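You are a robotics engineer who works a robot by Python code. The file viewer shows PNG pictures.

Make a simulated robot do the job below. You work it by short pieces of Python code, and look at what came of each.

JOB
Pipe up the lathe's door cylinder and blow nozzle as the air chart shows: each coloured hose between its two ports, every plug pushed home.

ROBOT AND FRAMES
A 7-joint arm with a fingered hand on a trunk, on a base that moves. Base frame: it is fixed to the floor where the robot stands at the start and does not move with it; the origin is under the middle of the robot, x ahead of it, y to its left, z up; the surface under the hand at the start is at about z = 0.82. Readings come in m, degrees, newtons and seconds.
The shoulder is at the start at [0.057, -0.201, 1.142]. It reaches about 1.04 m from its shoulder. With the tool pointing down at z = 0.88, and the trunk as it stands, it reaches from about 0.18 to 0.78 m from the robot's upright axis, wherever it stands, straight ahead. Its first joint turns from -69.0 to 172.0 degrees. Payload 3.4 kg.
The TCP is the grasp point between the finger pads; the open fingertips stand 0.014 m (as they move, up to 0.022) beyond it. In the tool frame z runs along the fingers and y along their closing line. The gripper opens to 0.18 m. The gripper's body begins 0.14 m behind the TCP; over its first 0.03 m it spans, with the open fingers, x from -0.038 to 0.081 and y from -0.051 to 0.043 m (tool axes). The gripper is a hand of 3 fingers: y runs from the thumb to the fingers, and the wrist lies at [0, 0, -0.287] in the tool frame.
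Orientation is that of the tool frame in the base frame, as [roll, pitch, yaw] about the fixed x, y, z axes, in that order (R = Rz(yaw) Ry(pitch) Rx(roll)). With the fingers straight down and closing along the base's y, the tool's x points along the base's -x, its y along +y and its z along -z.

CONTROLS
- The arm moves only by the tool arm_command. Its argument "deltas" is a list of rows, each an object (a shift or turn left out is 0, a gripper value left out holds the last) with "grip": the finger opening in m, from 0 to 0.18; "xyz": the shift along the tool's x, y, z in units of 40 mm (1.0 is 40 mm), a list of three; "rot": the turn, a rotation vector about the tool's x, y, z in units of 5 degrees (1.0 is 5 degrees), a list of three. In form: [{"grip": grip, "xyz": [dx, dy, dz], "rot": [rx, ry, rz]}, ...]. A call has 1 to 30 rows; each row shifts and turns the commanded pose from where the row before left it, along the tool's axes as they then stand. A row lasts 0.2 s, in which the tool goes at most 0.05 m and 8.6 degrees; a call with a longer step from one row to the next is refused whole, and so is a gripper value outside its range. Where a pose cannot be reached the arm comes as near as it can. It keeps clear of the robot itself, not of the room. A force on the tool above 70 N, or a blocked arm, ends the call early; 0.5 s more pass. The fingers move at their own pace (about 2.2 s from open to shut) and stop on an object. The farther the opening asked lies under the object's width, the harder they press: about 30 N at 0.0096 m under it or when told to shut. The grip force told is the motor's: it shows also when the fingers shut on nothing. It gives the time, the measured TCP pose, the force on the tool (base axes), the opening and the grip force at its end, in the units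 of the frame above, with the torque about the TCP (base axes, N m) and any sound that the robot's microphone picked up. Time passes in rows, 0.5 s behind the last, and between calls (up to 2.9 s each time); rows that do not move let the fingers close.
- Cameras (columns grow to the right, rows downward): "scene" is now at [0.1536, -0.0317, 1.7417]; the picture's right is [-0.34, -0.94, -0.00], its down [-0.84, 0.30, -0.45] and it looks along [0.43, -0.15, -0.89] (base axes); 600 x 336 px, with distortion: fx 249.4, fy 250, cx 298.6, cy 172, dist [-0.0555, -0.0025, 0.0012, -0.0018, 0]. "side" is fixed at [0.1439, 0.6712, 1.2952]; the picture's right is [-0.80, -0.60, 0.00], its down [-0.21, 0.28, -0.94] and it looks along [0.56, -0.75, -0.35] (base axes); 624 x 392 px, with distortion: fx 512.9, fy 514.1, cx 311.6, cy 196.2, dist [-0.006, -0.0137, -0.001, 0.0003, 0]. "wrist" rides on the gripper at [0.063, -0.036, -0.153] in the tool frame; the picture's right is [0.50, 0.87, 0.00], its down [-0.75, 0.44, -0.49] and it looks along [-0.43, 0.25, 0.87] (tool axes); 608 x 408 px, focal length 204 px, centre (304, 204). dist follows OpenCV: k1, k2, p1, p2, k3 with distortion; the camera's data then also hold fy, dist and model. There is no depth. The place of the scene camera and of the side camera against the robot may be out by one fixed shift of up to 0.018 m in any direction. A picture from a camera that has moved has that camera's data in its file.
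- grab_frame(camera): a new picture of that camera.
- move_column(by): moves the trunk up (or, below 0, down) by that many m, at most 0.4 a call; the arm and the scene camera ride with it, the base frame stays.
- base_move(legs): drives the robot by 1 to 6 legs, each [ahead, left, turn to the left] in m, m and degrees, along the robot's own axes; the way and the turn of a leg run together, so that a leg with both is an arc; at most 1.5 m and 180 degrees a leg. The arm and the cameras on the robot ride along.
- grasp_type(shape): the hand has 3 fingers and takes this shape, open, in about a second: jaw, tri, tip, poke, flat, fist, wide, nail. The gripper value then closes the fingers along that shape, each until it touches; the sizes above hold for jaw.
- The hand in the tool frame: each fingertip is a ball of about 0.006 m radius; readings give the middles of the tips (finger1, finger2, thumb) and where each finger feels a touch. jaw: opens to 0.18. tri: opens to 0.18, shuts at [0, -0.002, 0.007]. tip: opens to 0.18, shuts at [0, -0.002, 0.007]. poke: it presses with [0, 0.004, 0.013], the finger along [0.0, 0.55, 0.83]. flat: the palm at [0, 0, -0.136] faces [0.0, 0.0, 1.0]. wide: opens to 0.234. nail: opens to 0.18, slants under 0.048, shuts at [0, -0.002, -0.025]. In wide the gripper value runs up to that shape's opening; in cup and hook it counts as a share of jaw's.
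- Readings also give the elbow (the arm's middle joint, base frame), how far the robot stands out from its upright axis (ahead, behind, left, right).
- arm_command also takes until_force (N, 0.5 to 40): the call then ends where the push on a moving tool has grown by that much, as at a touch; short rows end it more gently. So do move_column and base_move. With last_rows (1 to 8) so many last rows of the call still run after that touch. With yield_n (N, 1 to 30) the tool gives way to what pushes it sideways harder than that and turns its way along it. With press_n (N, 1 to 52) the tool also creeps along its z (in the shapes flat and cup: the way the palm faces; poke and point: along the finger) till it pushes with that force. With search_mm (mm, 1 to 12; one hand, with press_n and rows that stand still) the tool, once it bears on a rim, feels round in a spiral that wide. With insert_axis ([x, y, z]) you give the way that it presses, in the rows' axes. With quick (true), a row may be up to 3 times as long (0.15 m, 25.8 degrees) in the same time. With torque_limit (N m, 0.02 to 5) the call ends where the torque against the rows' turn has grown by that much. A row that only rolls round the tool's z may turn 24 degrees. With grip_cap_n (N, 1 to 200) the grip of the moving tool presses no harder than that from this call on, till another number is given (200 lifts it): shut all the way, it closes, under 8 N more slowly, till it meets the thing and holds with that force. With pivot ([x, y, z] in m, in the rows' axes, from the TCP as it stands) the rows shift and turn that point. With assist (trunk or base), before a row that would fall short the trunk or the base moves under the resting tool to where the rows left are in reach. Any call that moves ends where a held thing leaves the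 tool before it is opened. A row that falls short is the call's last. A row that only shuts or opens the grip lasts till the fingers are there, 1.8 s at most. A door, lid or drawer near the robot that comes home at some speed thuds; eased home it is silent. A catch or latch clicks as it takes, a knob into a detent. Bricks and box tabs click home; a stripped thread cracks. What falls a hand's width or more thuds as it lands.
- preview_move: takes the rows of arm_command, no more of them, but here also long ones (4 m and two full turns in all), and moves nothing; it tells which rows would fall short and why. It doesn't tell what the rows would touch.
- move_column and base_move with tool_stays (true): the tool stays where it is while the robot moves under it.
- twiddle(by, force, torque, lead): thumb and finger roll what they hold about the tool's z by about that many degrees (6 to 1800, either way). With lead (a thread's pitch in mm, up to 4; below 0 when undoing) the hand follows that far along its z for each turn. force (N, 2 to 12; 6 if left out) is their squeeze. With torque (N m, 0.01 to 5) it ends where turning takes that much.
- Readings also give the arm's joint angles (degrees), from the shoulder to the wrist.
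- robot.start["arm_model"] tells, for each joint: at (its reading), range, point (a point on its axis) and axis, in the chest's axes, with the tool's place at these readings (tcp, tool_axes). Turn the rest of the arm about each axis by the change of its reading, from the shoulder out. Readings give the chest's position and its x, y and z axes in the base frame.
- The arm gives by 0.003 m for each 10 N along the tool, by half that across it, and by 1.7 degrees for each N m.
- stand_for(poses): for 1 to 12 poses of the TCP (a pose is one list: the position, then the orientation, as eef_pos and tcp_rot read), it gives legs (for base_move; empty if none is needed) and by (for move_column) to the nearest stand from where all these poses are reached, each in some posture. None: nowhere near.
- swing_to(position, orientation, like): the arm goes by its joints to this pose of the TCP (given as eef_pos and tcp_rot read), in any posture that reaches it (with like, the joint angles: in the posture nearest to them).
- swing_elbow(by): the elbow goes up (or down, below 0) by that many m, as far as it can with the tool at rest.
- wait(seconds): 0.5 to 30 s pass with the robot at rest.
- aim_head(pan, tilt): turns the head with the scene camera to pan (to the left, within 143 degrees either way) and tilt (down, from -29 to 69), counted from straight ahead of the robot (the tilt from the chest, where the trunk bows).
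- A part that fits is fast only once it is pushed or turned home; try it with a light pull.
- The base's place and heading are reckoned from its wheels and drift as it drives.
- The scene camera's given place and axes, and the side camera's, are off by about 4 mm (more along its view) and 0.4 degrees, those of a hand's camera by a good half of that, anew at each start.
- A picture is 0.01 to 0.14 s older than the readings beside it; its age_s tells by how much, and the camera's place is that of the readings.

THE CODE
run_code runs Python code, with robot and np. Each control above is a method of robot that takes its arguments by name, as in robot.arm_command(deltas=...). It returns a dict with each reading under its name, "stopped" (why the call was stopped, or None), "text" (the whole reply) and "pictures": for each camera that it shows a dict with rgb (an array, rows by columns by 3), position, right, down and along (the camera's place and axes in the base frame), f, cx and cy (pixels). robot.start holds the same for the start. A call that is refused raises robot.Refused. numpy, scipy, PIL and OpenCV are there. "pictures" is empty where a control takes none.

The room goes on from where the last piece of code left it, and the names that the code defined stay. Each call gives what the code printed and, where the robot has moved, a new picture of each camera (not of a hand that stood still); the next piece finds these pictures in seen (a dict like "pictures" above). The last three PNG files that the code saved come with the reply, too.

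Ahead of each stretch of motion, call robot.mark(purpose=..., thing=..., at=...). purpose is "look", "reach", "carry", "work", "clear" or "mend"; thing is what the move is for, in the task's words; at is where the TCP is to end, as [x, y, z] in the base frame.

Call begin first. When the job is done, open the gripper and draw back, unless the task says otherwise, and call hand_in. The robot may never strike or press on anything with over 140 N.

Request:
begin()

```text
The code runs in /workdir/runs/start0.
clock: 0.0
eef_pos: [0.4677, -0.1568, 1.1915]
tcp_rot: [179.9, -0.1, 180.0]
ft_force: [0.1, 0.6, -0.3]
torque: [0.02, 0.0, 0.02]
width: 0.18
finger_force: 0.1
shape: jaw
fingertips: [[0.0831, 0.0483, 0.0067], [-0.0829, 0.0476, 0.0067], [-0.0005, -0.0952, 0.0068]]
joint angles: [131.4, 41.2, -86.7, 89.1, -62.8, 115.2, 144.8]
elbow: [0.3123, -0.4303, 1.3185]
trunk travel left (down, up): [-0.25, 0.292]
robot x, y, heading: [0.0003, 0.0025, -0.1]
stands out: [0.578, 0.255, 0.237, 0.51]
chest position: [0.0419, -0.0046, 1.1437]
chest axes: [[0.9919, 0.0005, -0.127], [0.0, 1.0, 0.0041], [0.127, -0.0041, 0.9919]]
head pan, tilt: [-19.9, 62.7]
at 0 s; pictures: scene, wrist, side
```

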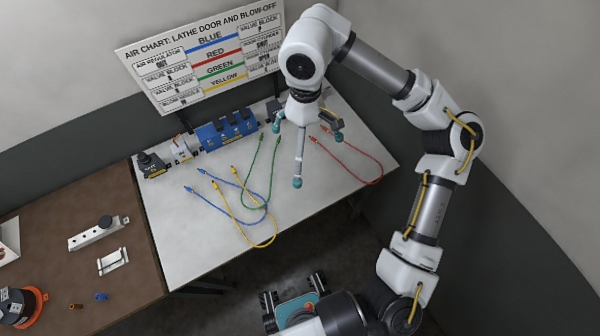

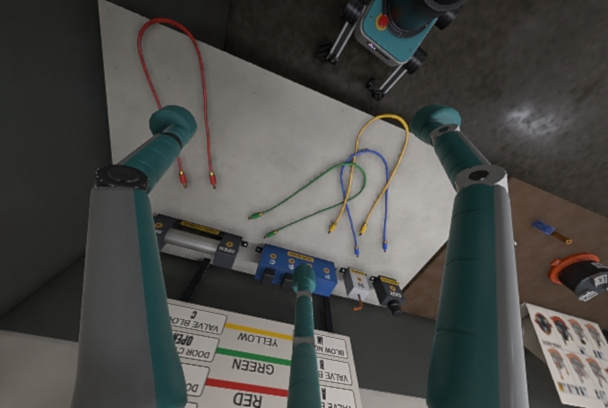

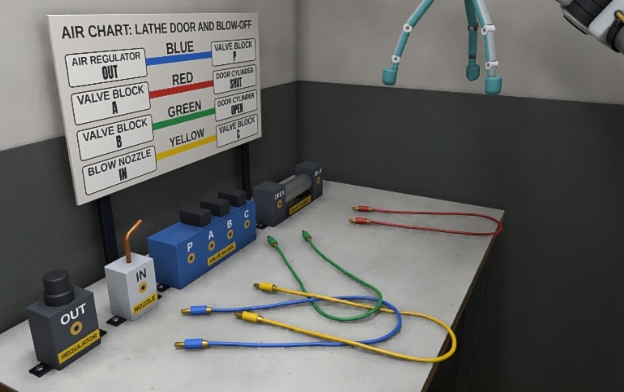

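```python
import cv2, os
from PIL import Image
print(robot.start.keys())
P=robot.start['pictures']
for k,v in P.items():
    print(k,{a:(b if a!='rgb' else b.shape) for a,b in v.items()})
print(robot.start['arm_model'])
def save(img,name,box=None,s=3):
    if box is not None:
        x0,y0,x1,y1=box; img=img[y0:y1,x0:x1]
    im=cv2.resize(img,None,fx=s,fy=s,interpolation=cv2.INTER_CUBIC)
    Image.fromarray(im).save(name)
save(P['side']['rgb'],'side.png',s=3)
save(P['scene']['rgb'],'scene.png',(100,0,420,300),s=5)
save(P['wrist']['rgb'],'wrist.png',(90,0,450,408),s=4)
print(os.getcwd())
```

```text
dict_keys(['stopped', 'text', 'clock', 'eef_pos', 'tcp_rot', 'ft_force', 'torque', 'width', 'finger_force', 'shape', 'fingertips', 'joint angles', 'elbow', 'trunk travel left (down, up)', 'robot x, y, heading', 'stands out', 'chest position', 'chest axes', 'head pan, tilt', 'pictures', 'arm_model'])
scene {'position': array([ 0.1536, -0.0317,  1.7417]), 'right': array([-0.3401, -0.9404, -0.0027]), 'down': array([-0.8376,  0.3042, -0.4538]), 'along': array([ 0.4276, -0.1521, -0.8911]), 'f': 249.4, 'cx': 298.6, 'cy': 172.0, 'fy': 250.0, 'dist': array([-0.0555, -0.0025,  0.0012, -0.0018,  0.    ]), 'model': 'radial', 'age_s': 0.03, 'rgb': (336, 600, 3)}
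wrist {'position': array([ 0.4041, -0.193 ,  1.3451]), 'right': array([-0.5   ,  0.8661,  0.0021]), 'down': array([0.7538, 0.434 , 0.4934]), 'along': array([ 0.4265,  0.2482, -0.8698]), 'f': 204.1, 'cx': 304.0, 'cy': 204.0, 'age_s': 0.033, 'rgb': (408, 608, 3)}
side {'position': array([0.1439, 0.6712, 1.2952]), 'right': array([-0.7988, -0.6016,  0.    ]), 'down': array([-0.2084,  0.2767, -0.9381]), 'along': array([ 0.5644, -0.7493, -0.3464]), 'f': 512.9, 'cx': 311.6, 'cy': 196.2, 'fy': 514.1, 'dist': array([-0.006 , -0.0137, -0.001 ,  0.0003,  0.    ]), 'model': 'radial', 'age_s': 0.047, 'rgb': (392, 624, 3)}
{'at': [131.37, 41.21, -86.75, 89.07, -62.82, 115.15, 144.76], 'range': [[-66.0, 170.0], [-23.0, 147.0], [-147.0, 147.0], [2.0, 144.0], [-164.0, 164.0], [-115.0, 115.0], [-172.0, 172.0]], 'point': [[0.0159, -0.1214, 0.0007], [0.0159, -0.1963, 0.001], [0.0808, -0.2722, 0.059], [0.2469, -0.425, 0.2094], [0.3174, -0.3621, 0.2803], [0.3758, -0.1446, 0.3899], [0.3829, -0.145, 0.3354]], 'axis': [[-0.0005, -1.0, 0.0041], [0.6636, -0.0034, -0.7481], [0.5624, -0.6571, 0.5018], [-0.6905, -0.0394, 0.7223], [0.4639, 0.742, 0.484], [-0.8091, 0.5774, -0.1096], [0.1294, -0.0069, -0.9916]], 'slides': [False, False, False, False, False, False, False], 'tcp': [0.413, -0.1466, 0.1051], 'tool_axes': [[-0.9916, 0.0005, -0.1294], [0.0014, 1.0, -0.0068], [0.1294, -0.0069, -0.9916]]}
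/workdir/runs/start0
at 0 s; pictures: side.png, scene.png, wrist.png
```

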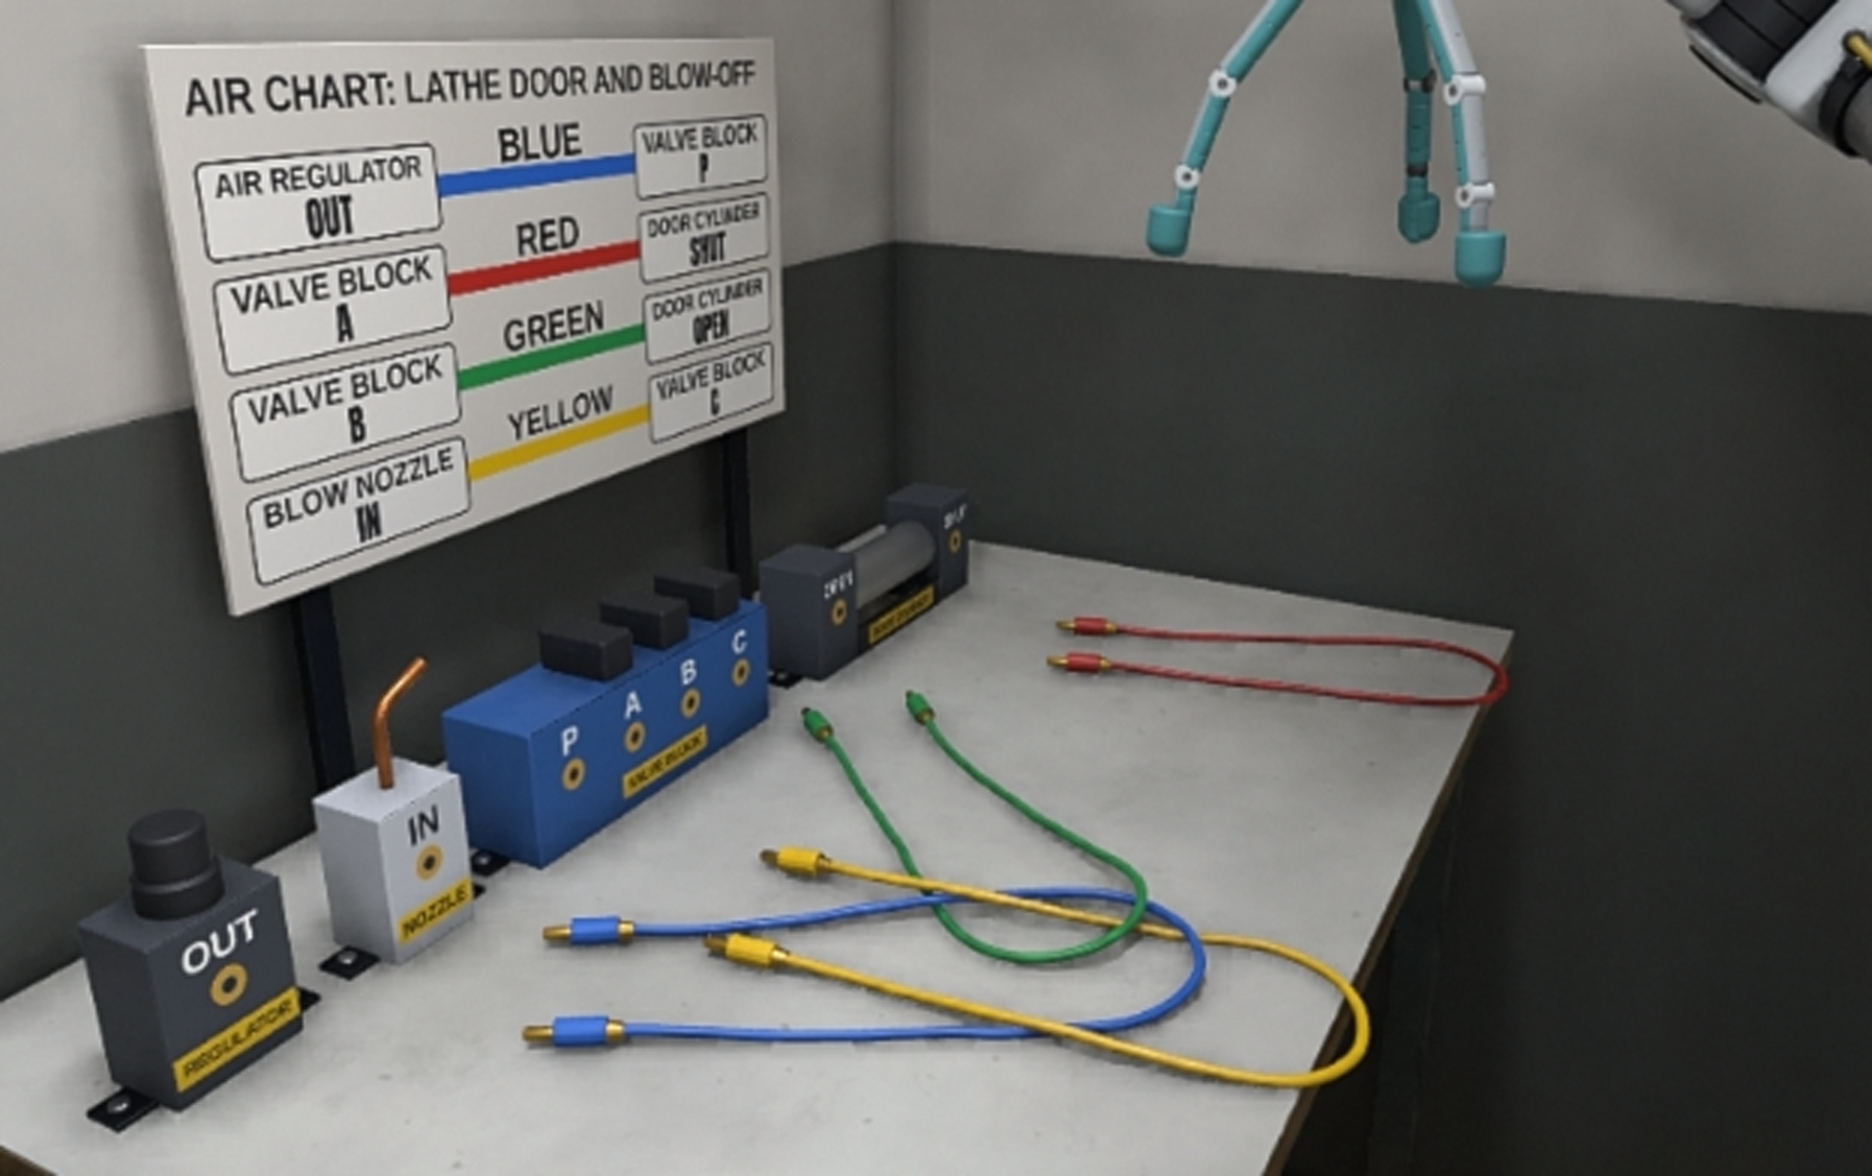

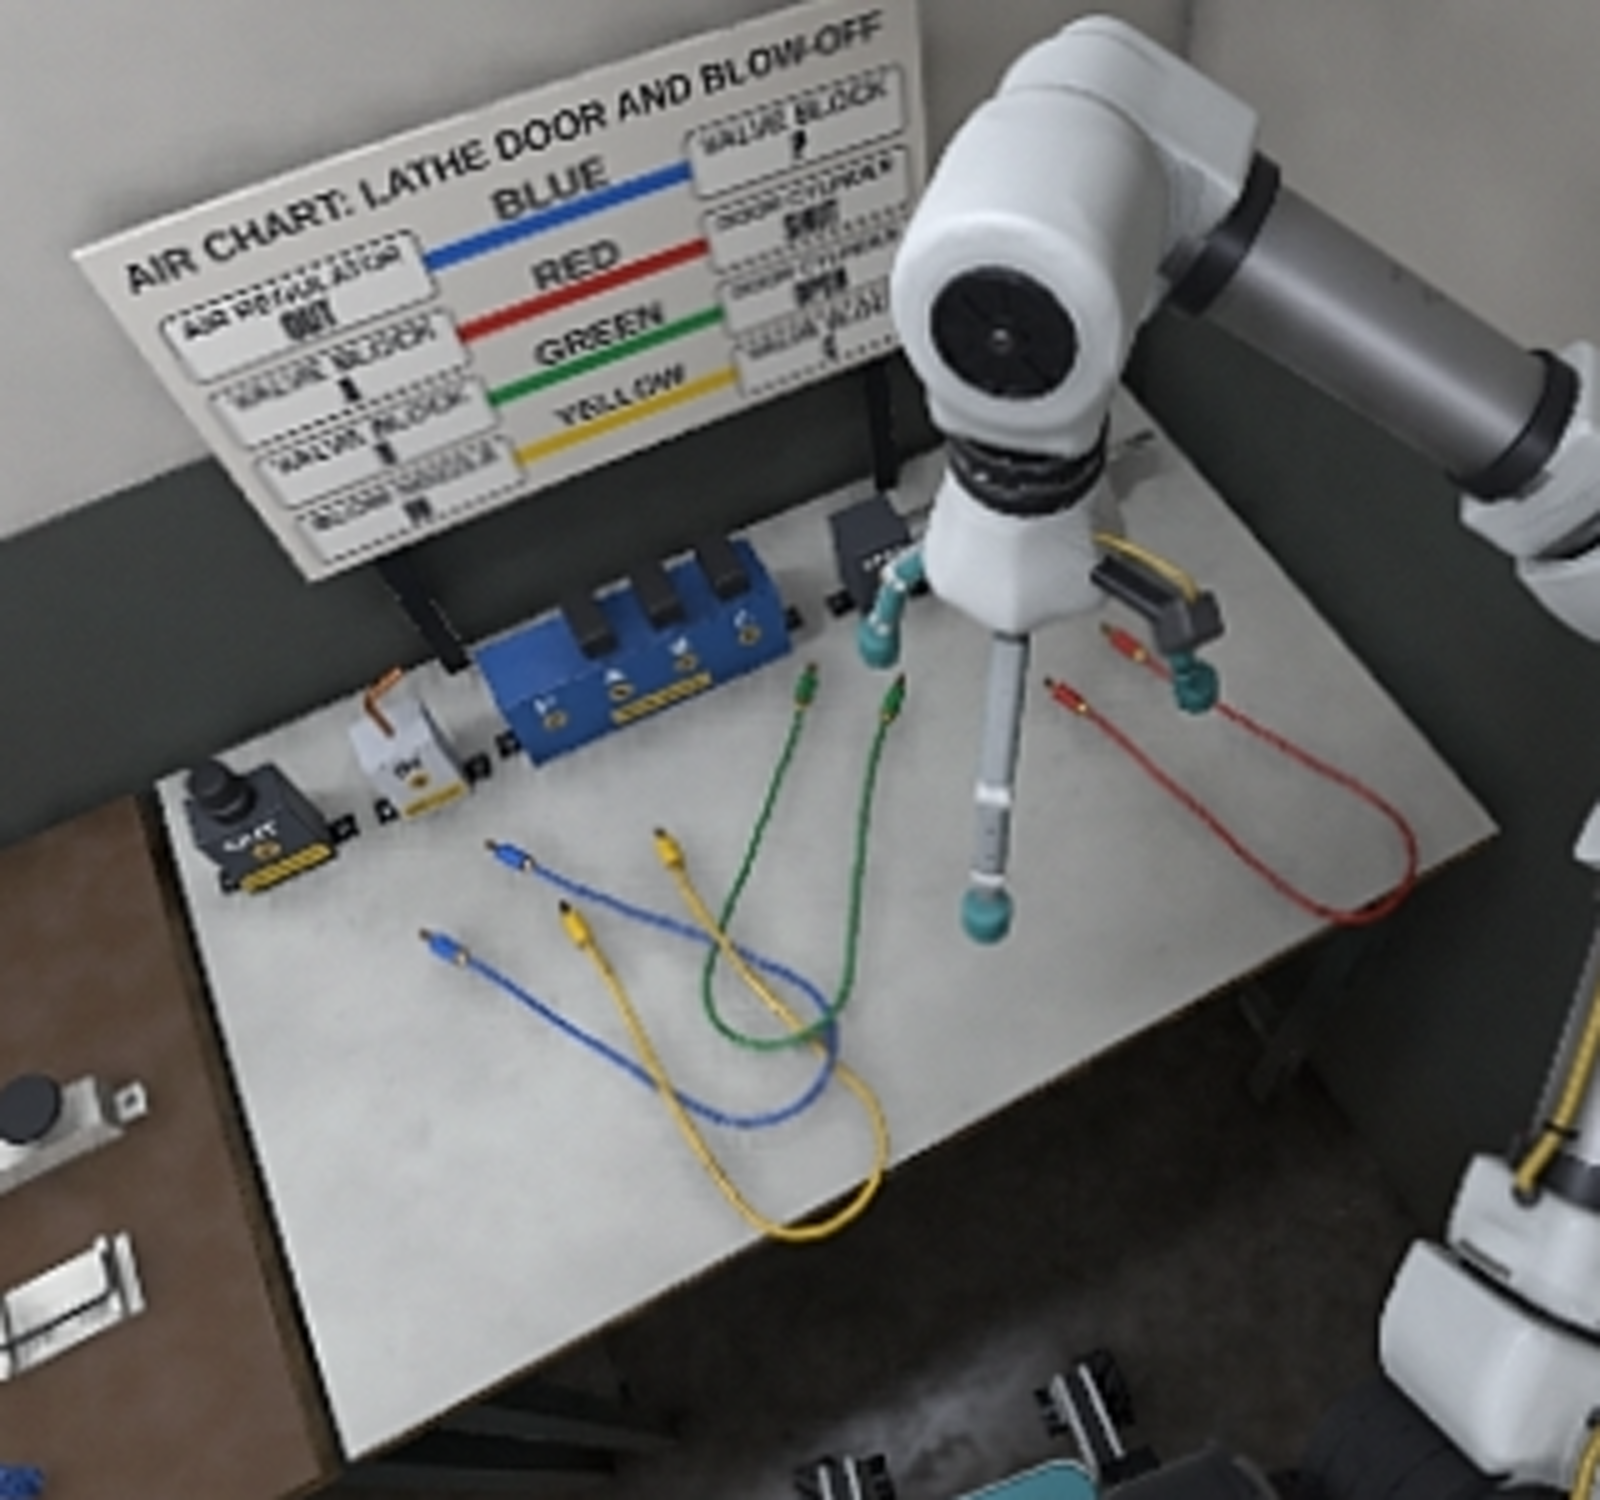

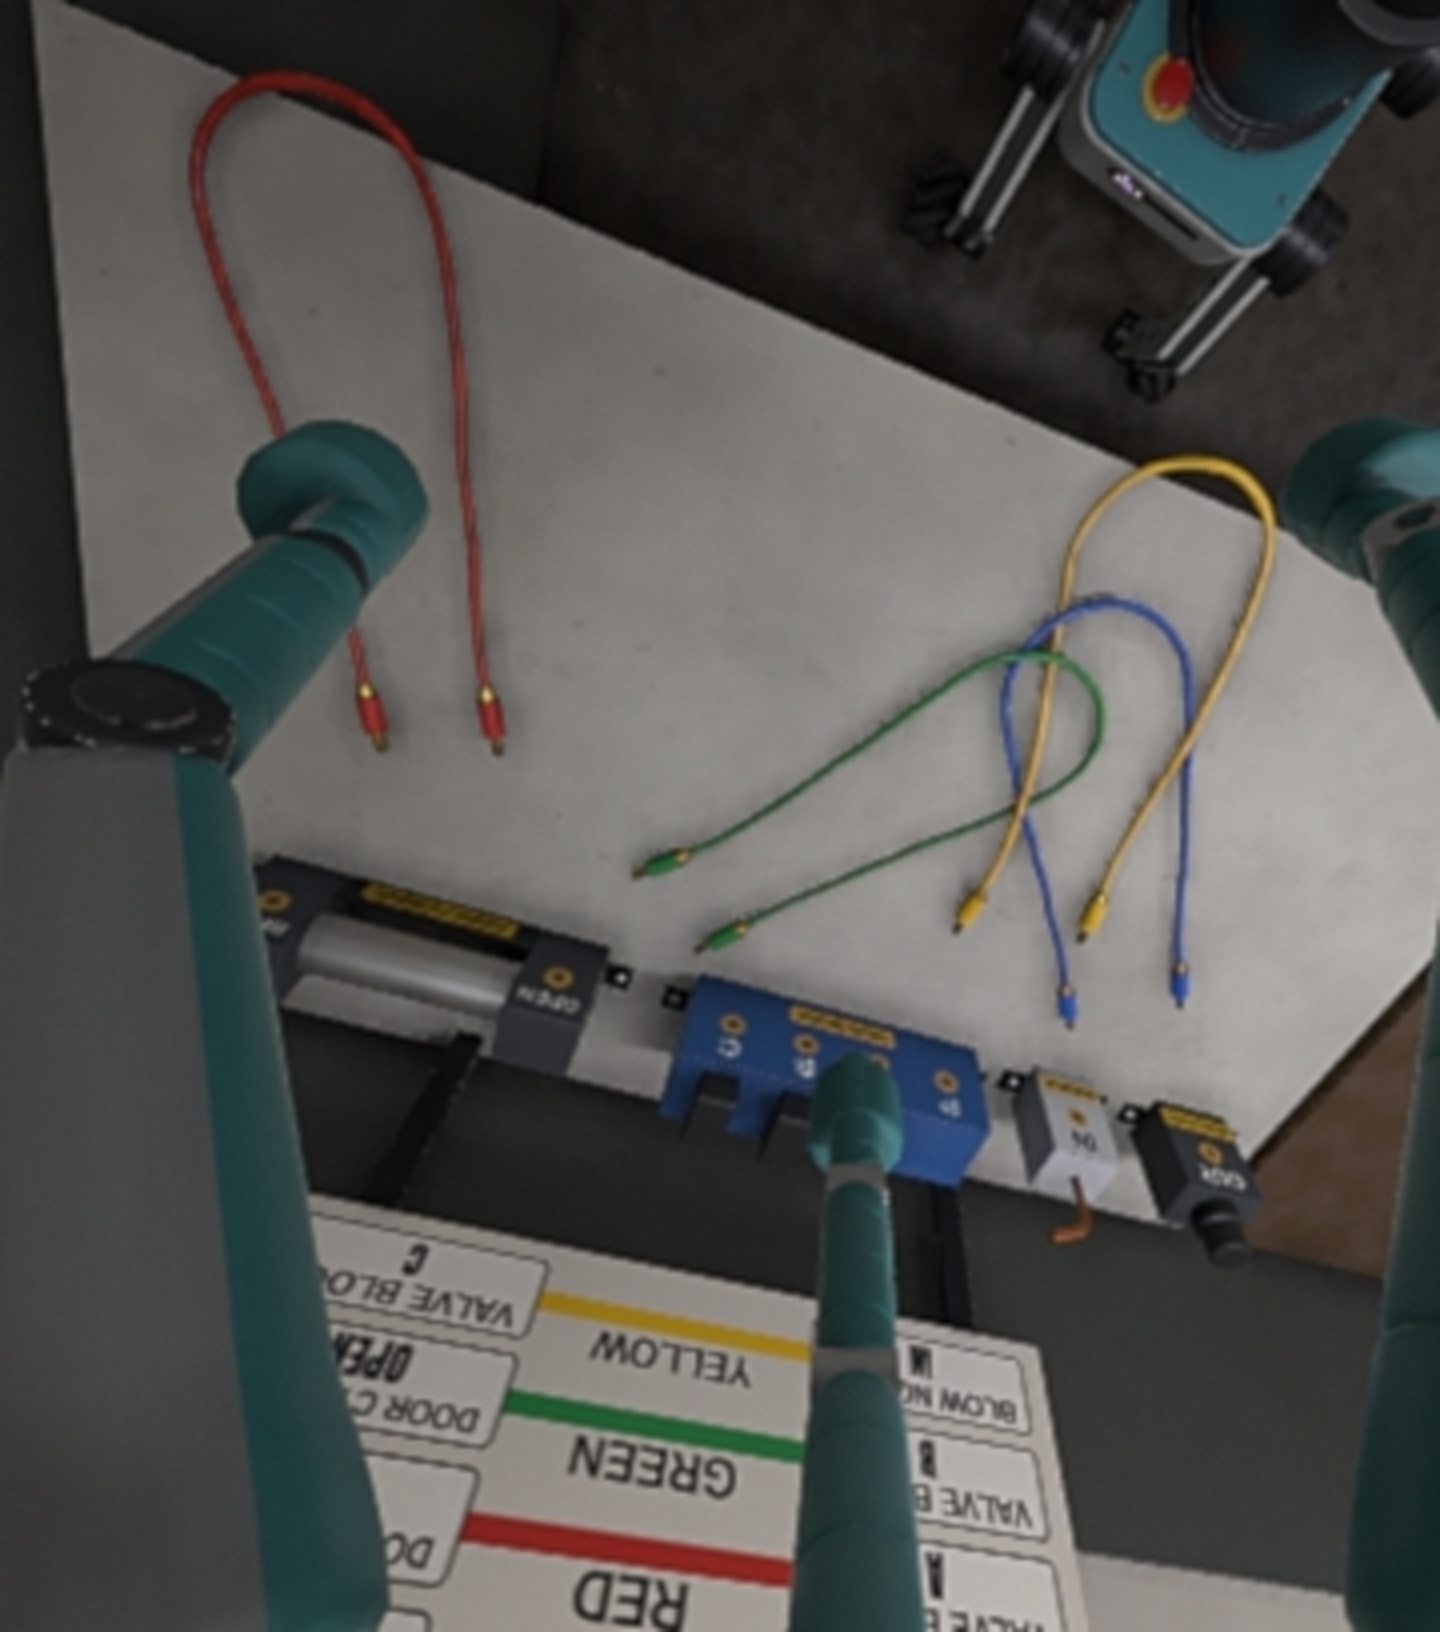

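```python
def avg(cam,n=6):
    L=[];p=None
    for i in range(n):
        r=robot.grab_frame(camera=cam); p=r['pictures'][cam]; L.append(p['rgb'].astype(np.float32))
    p=dict(p); p['rgb']=np.clip(np.mean(L,0)+.5,0,255).astype(np.uint8); p['std']=float(np.std(L,0).mean())
    return p
S0={c:avg(c) for c in ['side','scene','wrist']}
for c in S0: print(c,S0[c]['std'],S0[c]['position'])
r=robot.grab_frame(camera='side'); print(r['text'])
def grid(p,name,box,s=8,step=10,marks=None,gain=1.0):
    img=p['rgb'] if isinstance(p,dict) else p
    x0,y0,x1,y1=[int(v) for v in box]
    x0=max(x0,0);y0=max(y0,0);x1=min(x1,img.shape[1]);y1=min(y1,img.shape[0])
    im=cv2.resize(img[y0:y1,x0:x1],None,fx=s,fy=s,interpolation=cv2.INTER_CUBIC)
    if gain!=1.0: im=(255*(im/255.)**(1/gain)).astype(np.uint8)
    im=np.ascontiguousarray(im)
    for x in range((x0//step+1)*step,x1,step):
        X=int((x-x0+.5)*s); cv2.line(im,(X,0),(X,10),(255,0,255),1); cv2.putText(im,str(x),(X-12,22),0,0.4,(255,0,255),1)
    for y in range((y0//step+1)*step,y1,step):
        Y=int((y-y0+.5)*s); cv2.line(im,(0,Y),(10,Y),(255,0,255),1); cv2.putText(im,str(y),(12,Y+4),0,0.4,(255,0,255),1)
    if marks is not None:
        for m in marks:
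            X=int(round((m[0]-x0+.5)*s));Y=int(round((m[1]-y0+.5)*s))
            cv2.drawMarker(im,(X,Y),(255,0,255),cv2.MARKER_CROSS,9,1)
    Image.fromarray(im).save(name)
grid(S0['side'],'a.png',(20,220,220,380),s=8)
grid(S0['side'],'b.png',(180,150,400,320),s=8)
grid(S0['wrist'],'c.png',(140,160,410,310),s=6)
```

```text
side 0.6890081763267517 [0.1439 0.6712 1.2952]
scene 0.6745679378509521 [ 0.1536 -0.0317  1.7417]
wrist 5.849586009979248 [ 0.4041 -0.193   1.3451]
taken
at 0 s; pictures: a.png, b.png, c.png
```

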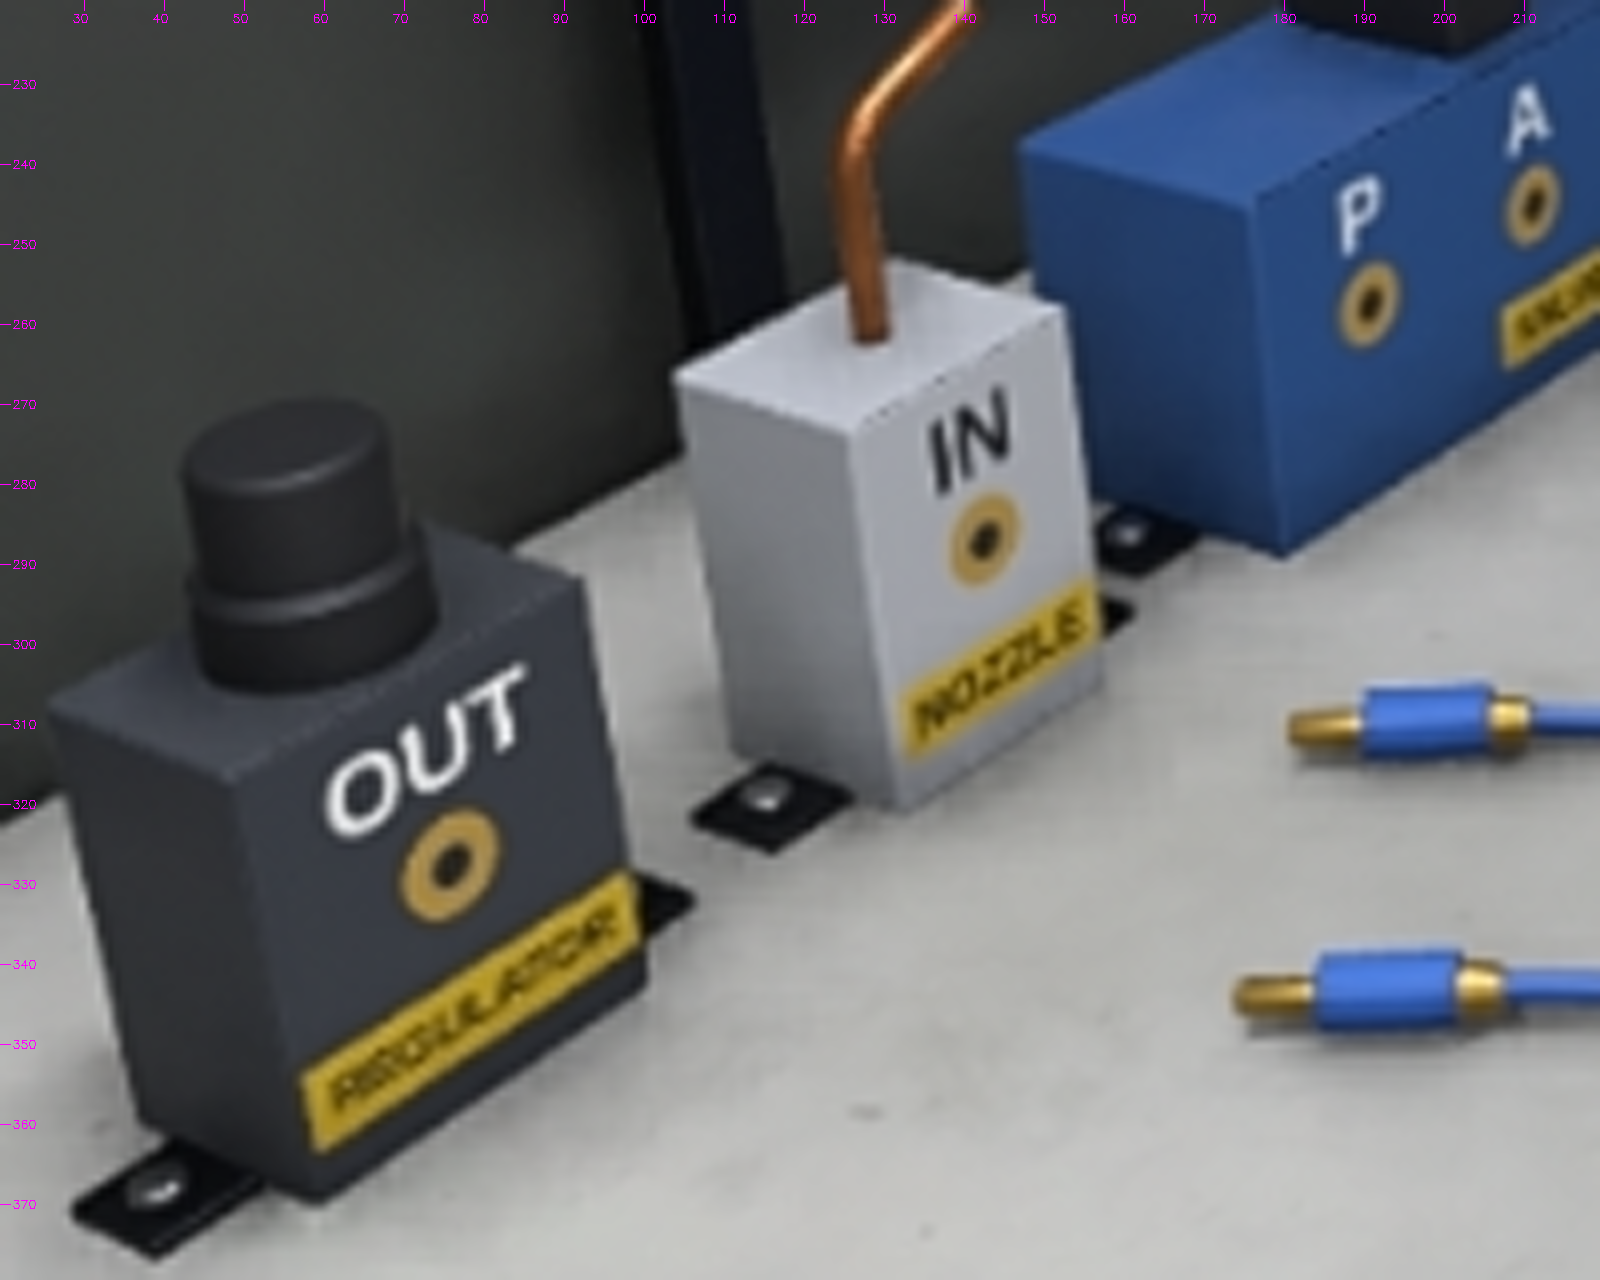

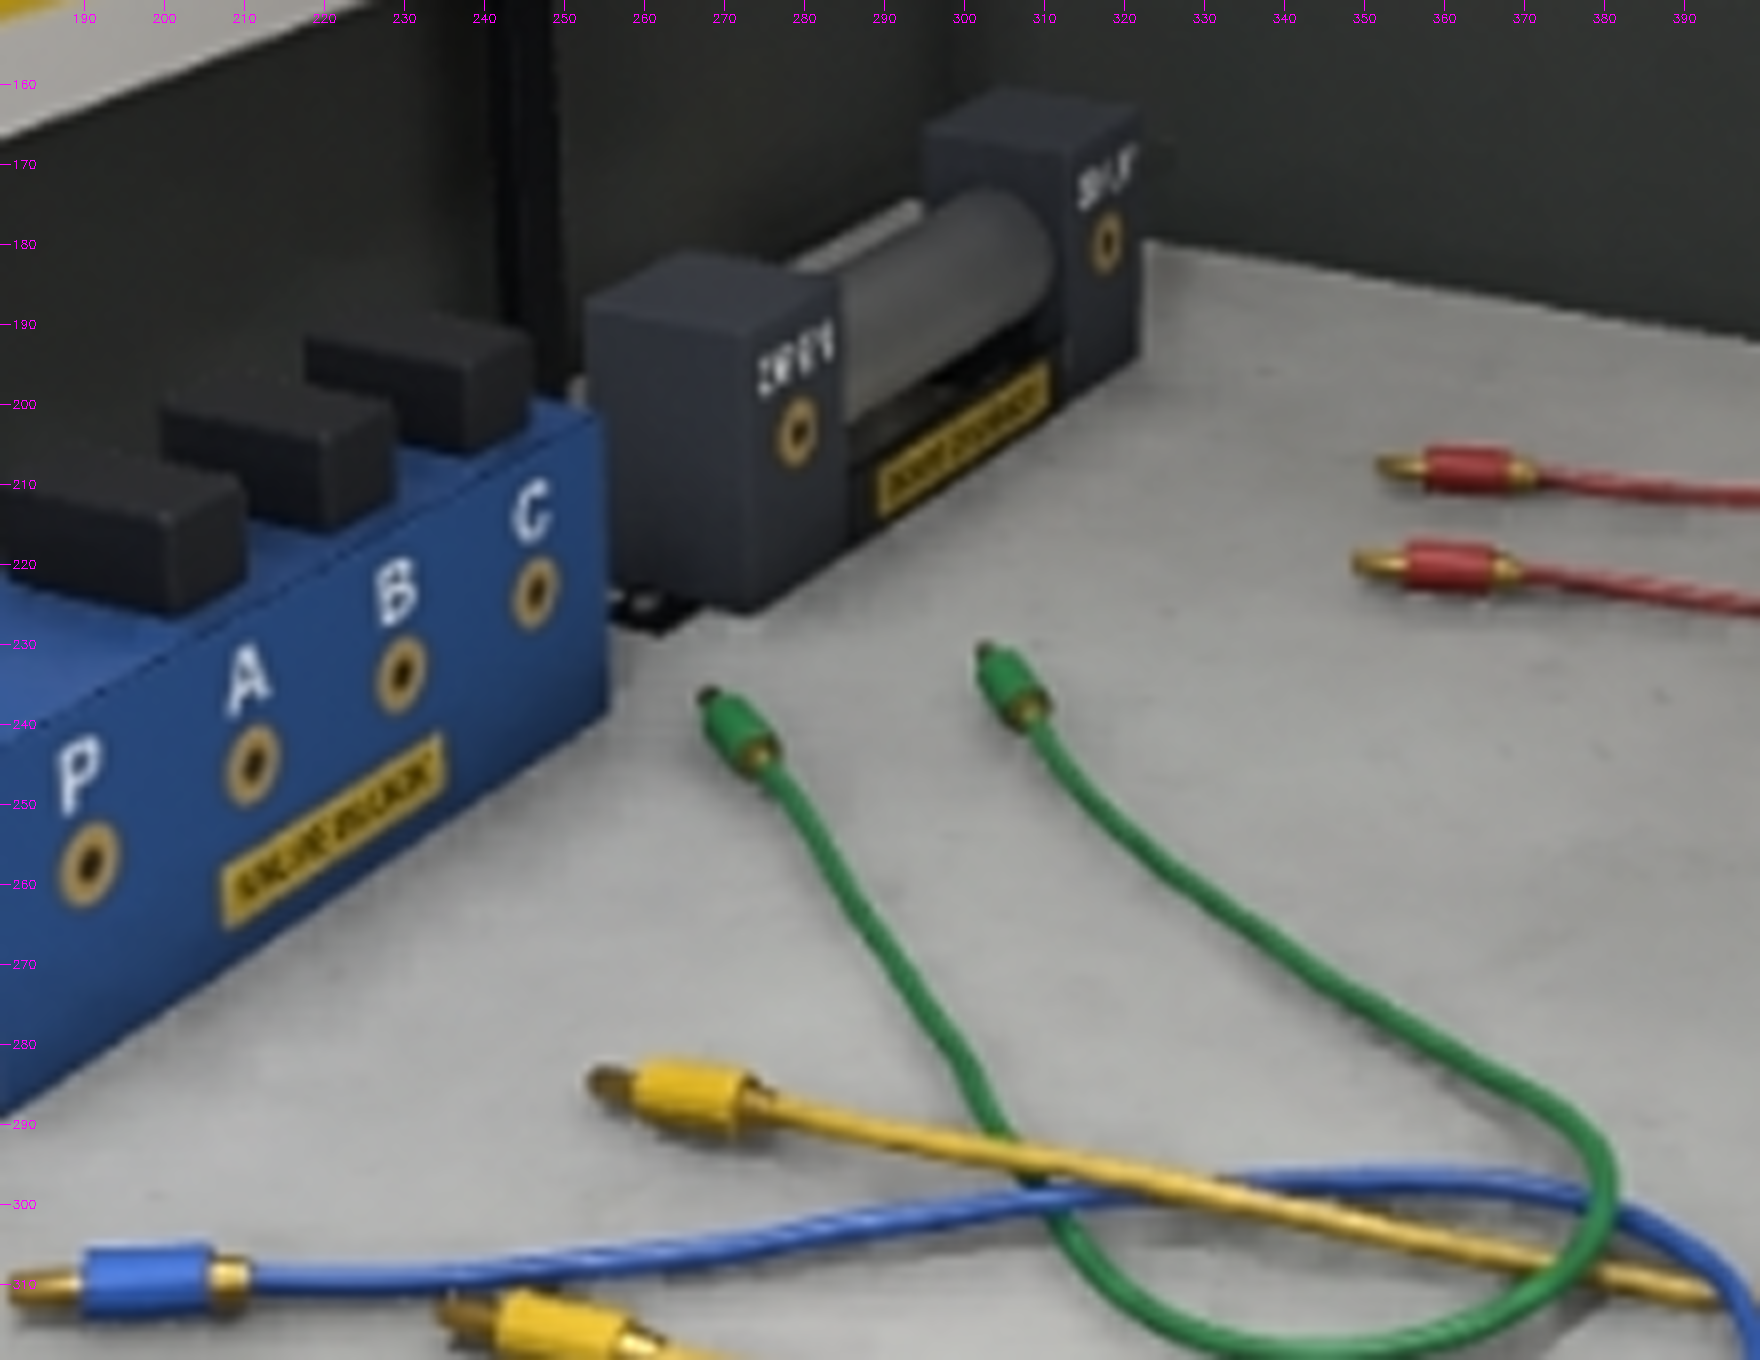

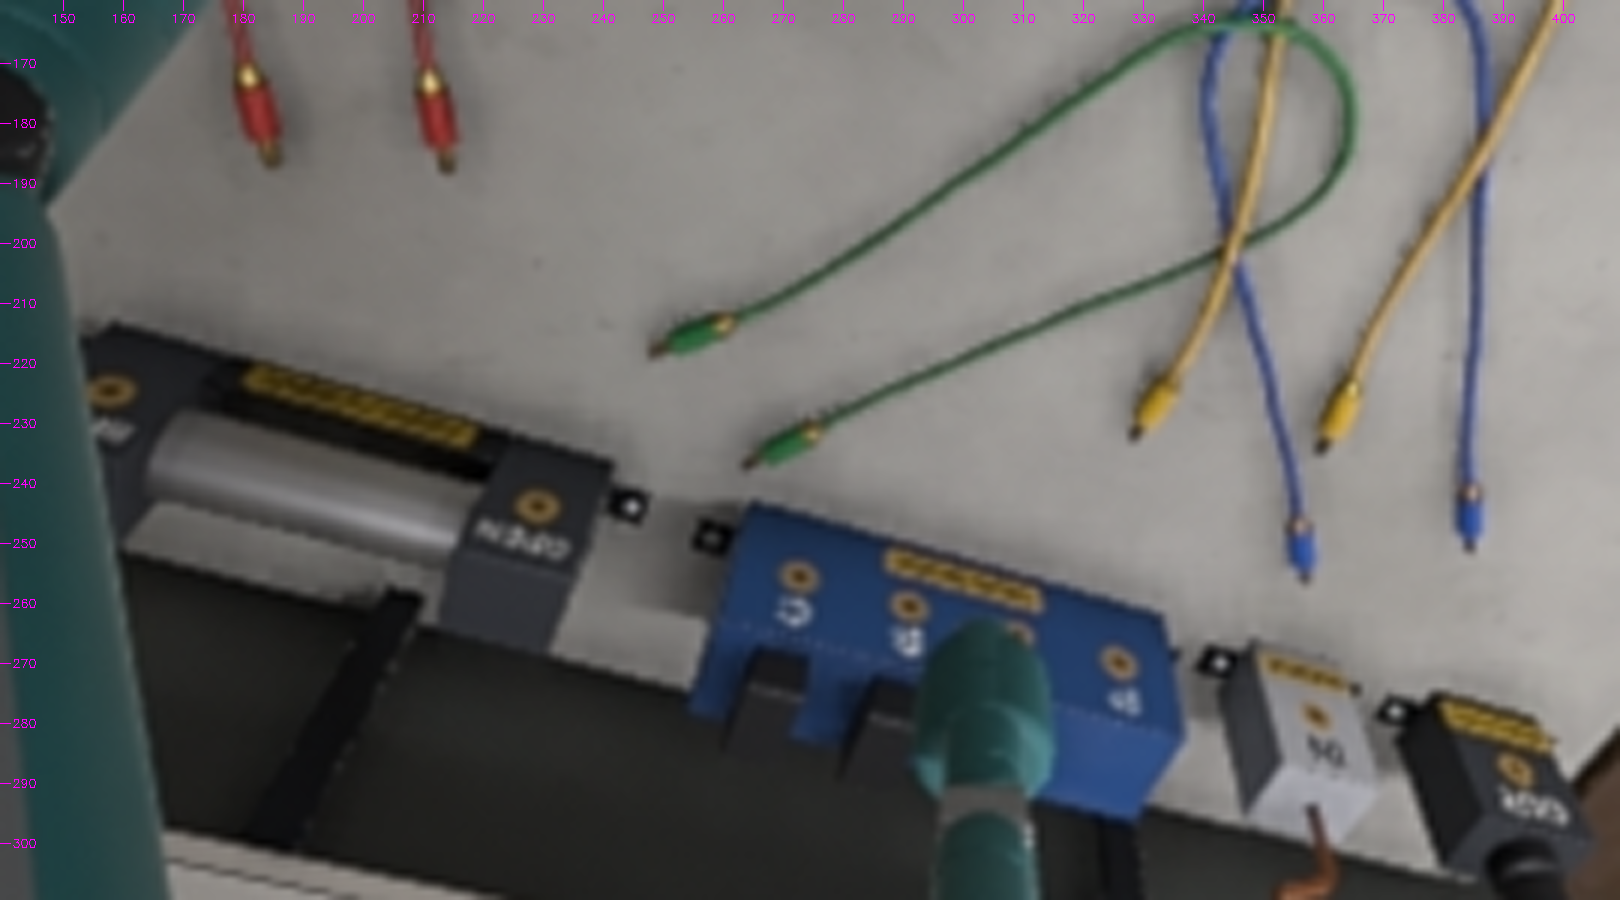

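```python
grid(S0['scene'],'a.png',(130,100,290,200),s=11)
grid(S0['scene'],'b.png',(250,100,410,200),s=11)
grid(S0['side'],'c.png',(160,270,290,360),s=12)
```

```text
at 0 s; pictures: a.png, b.png, c.png
```

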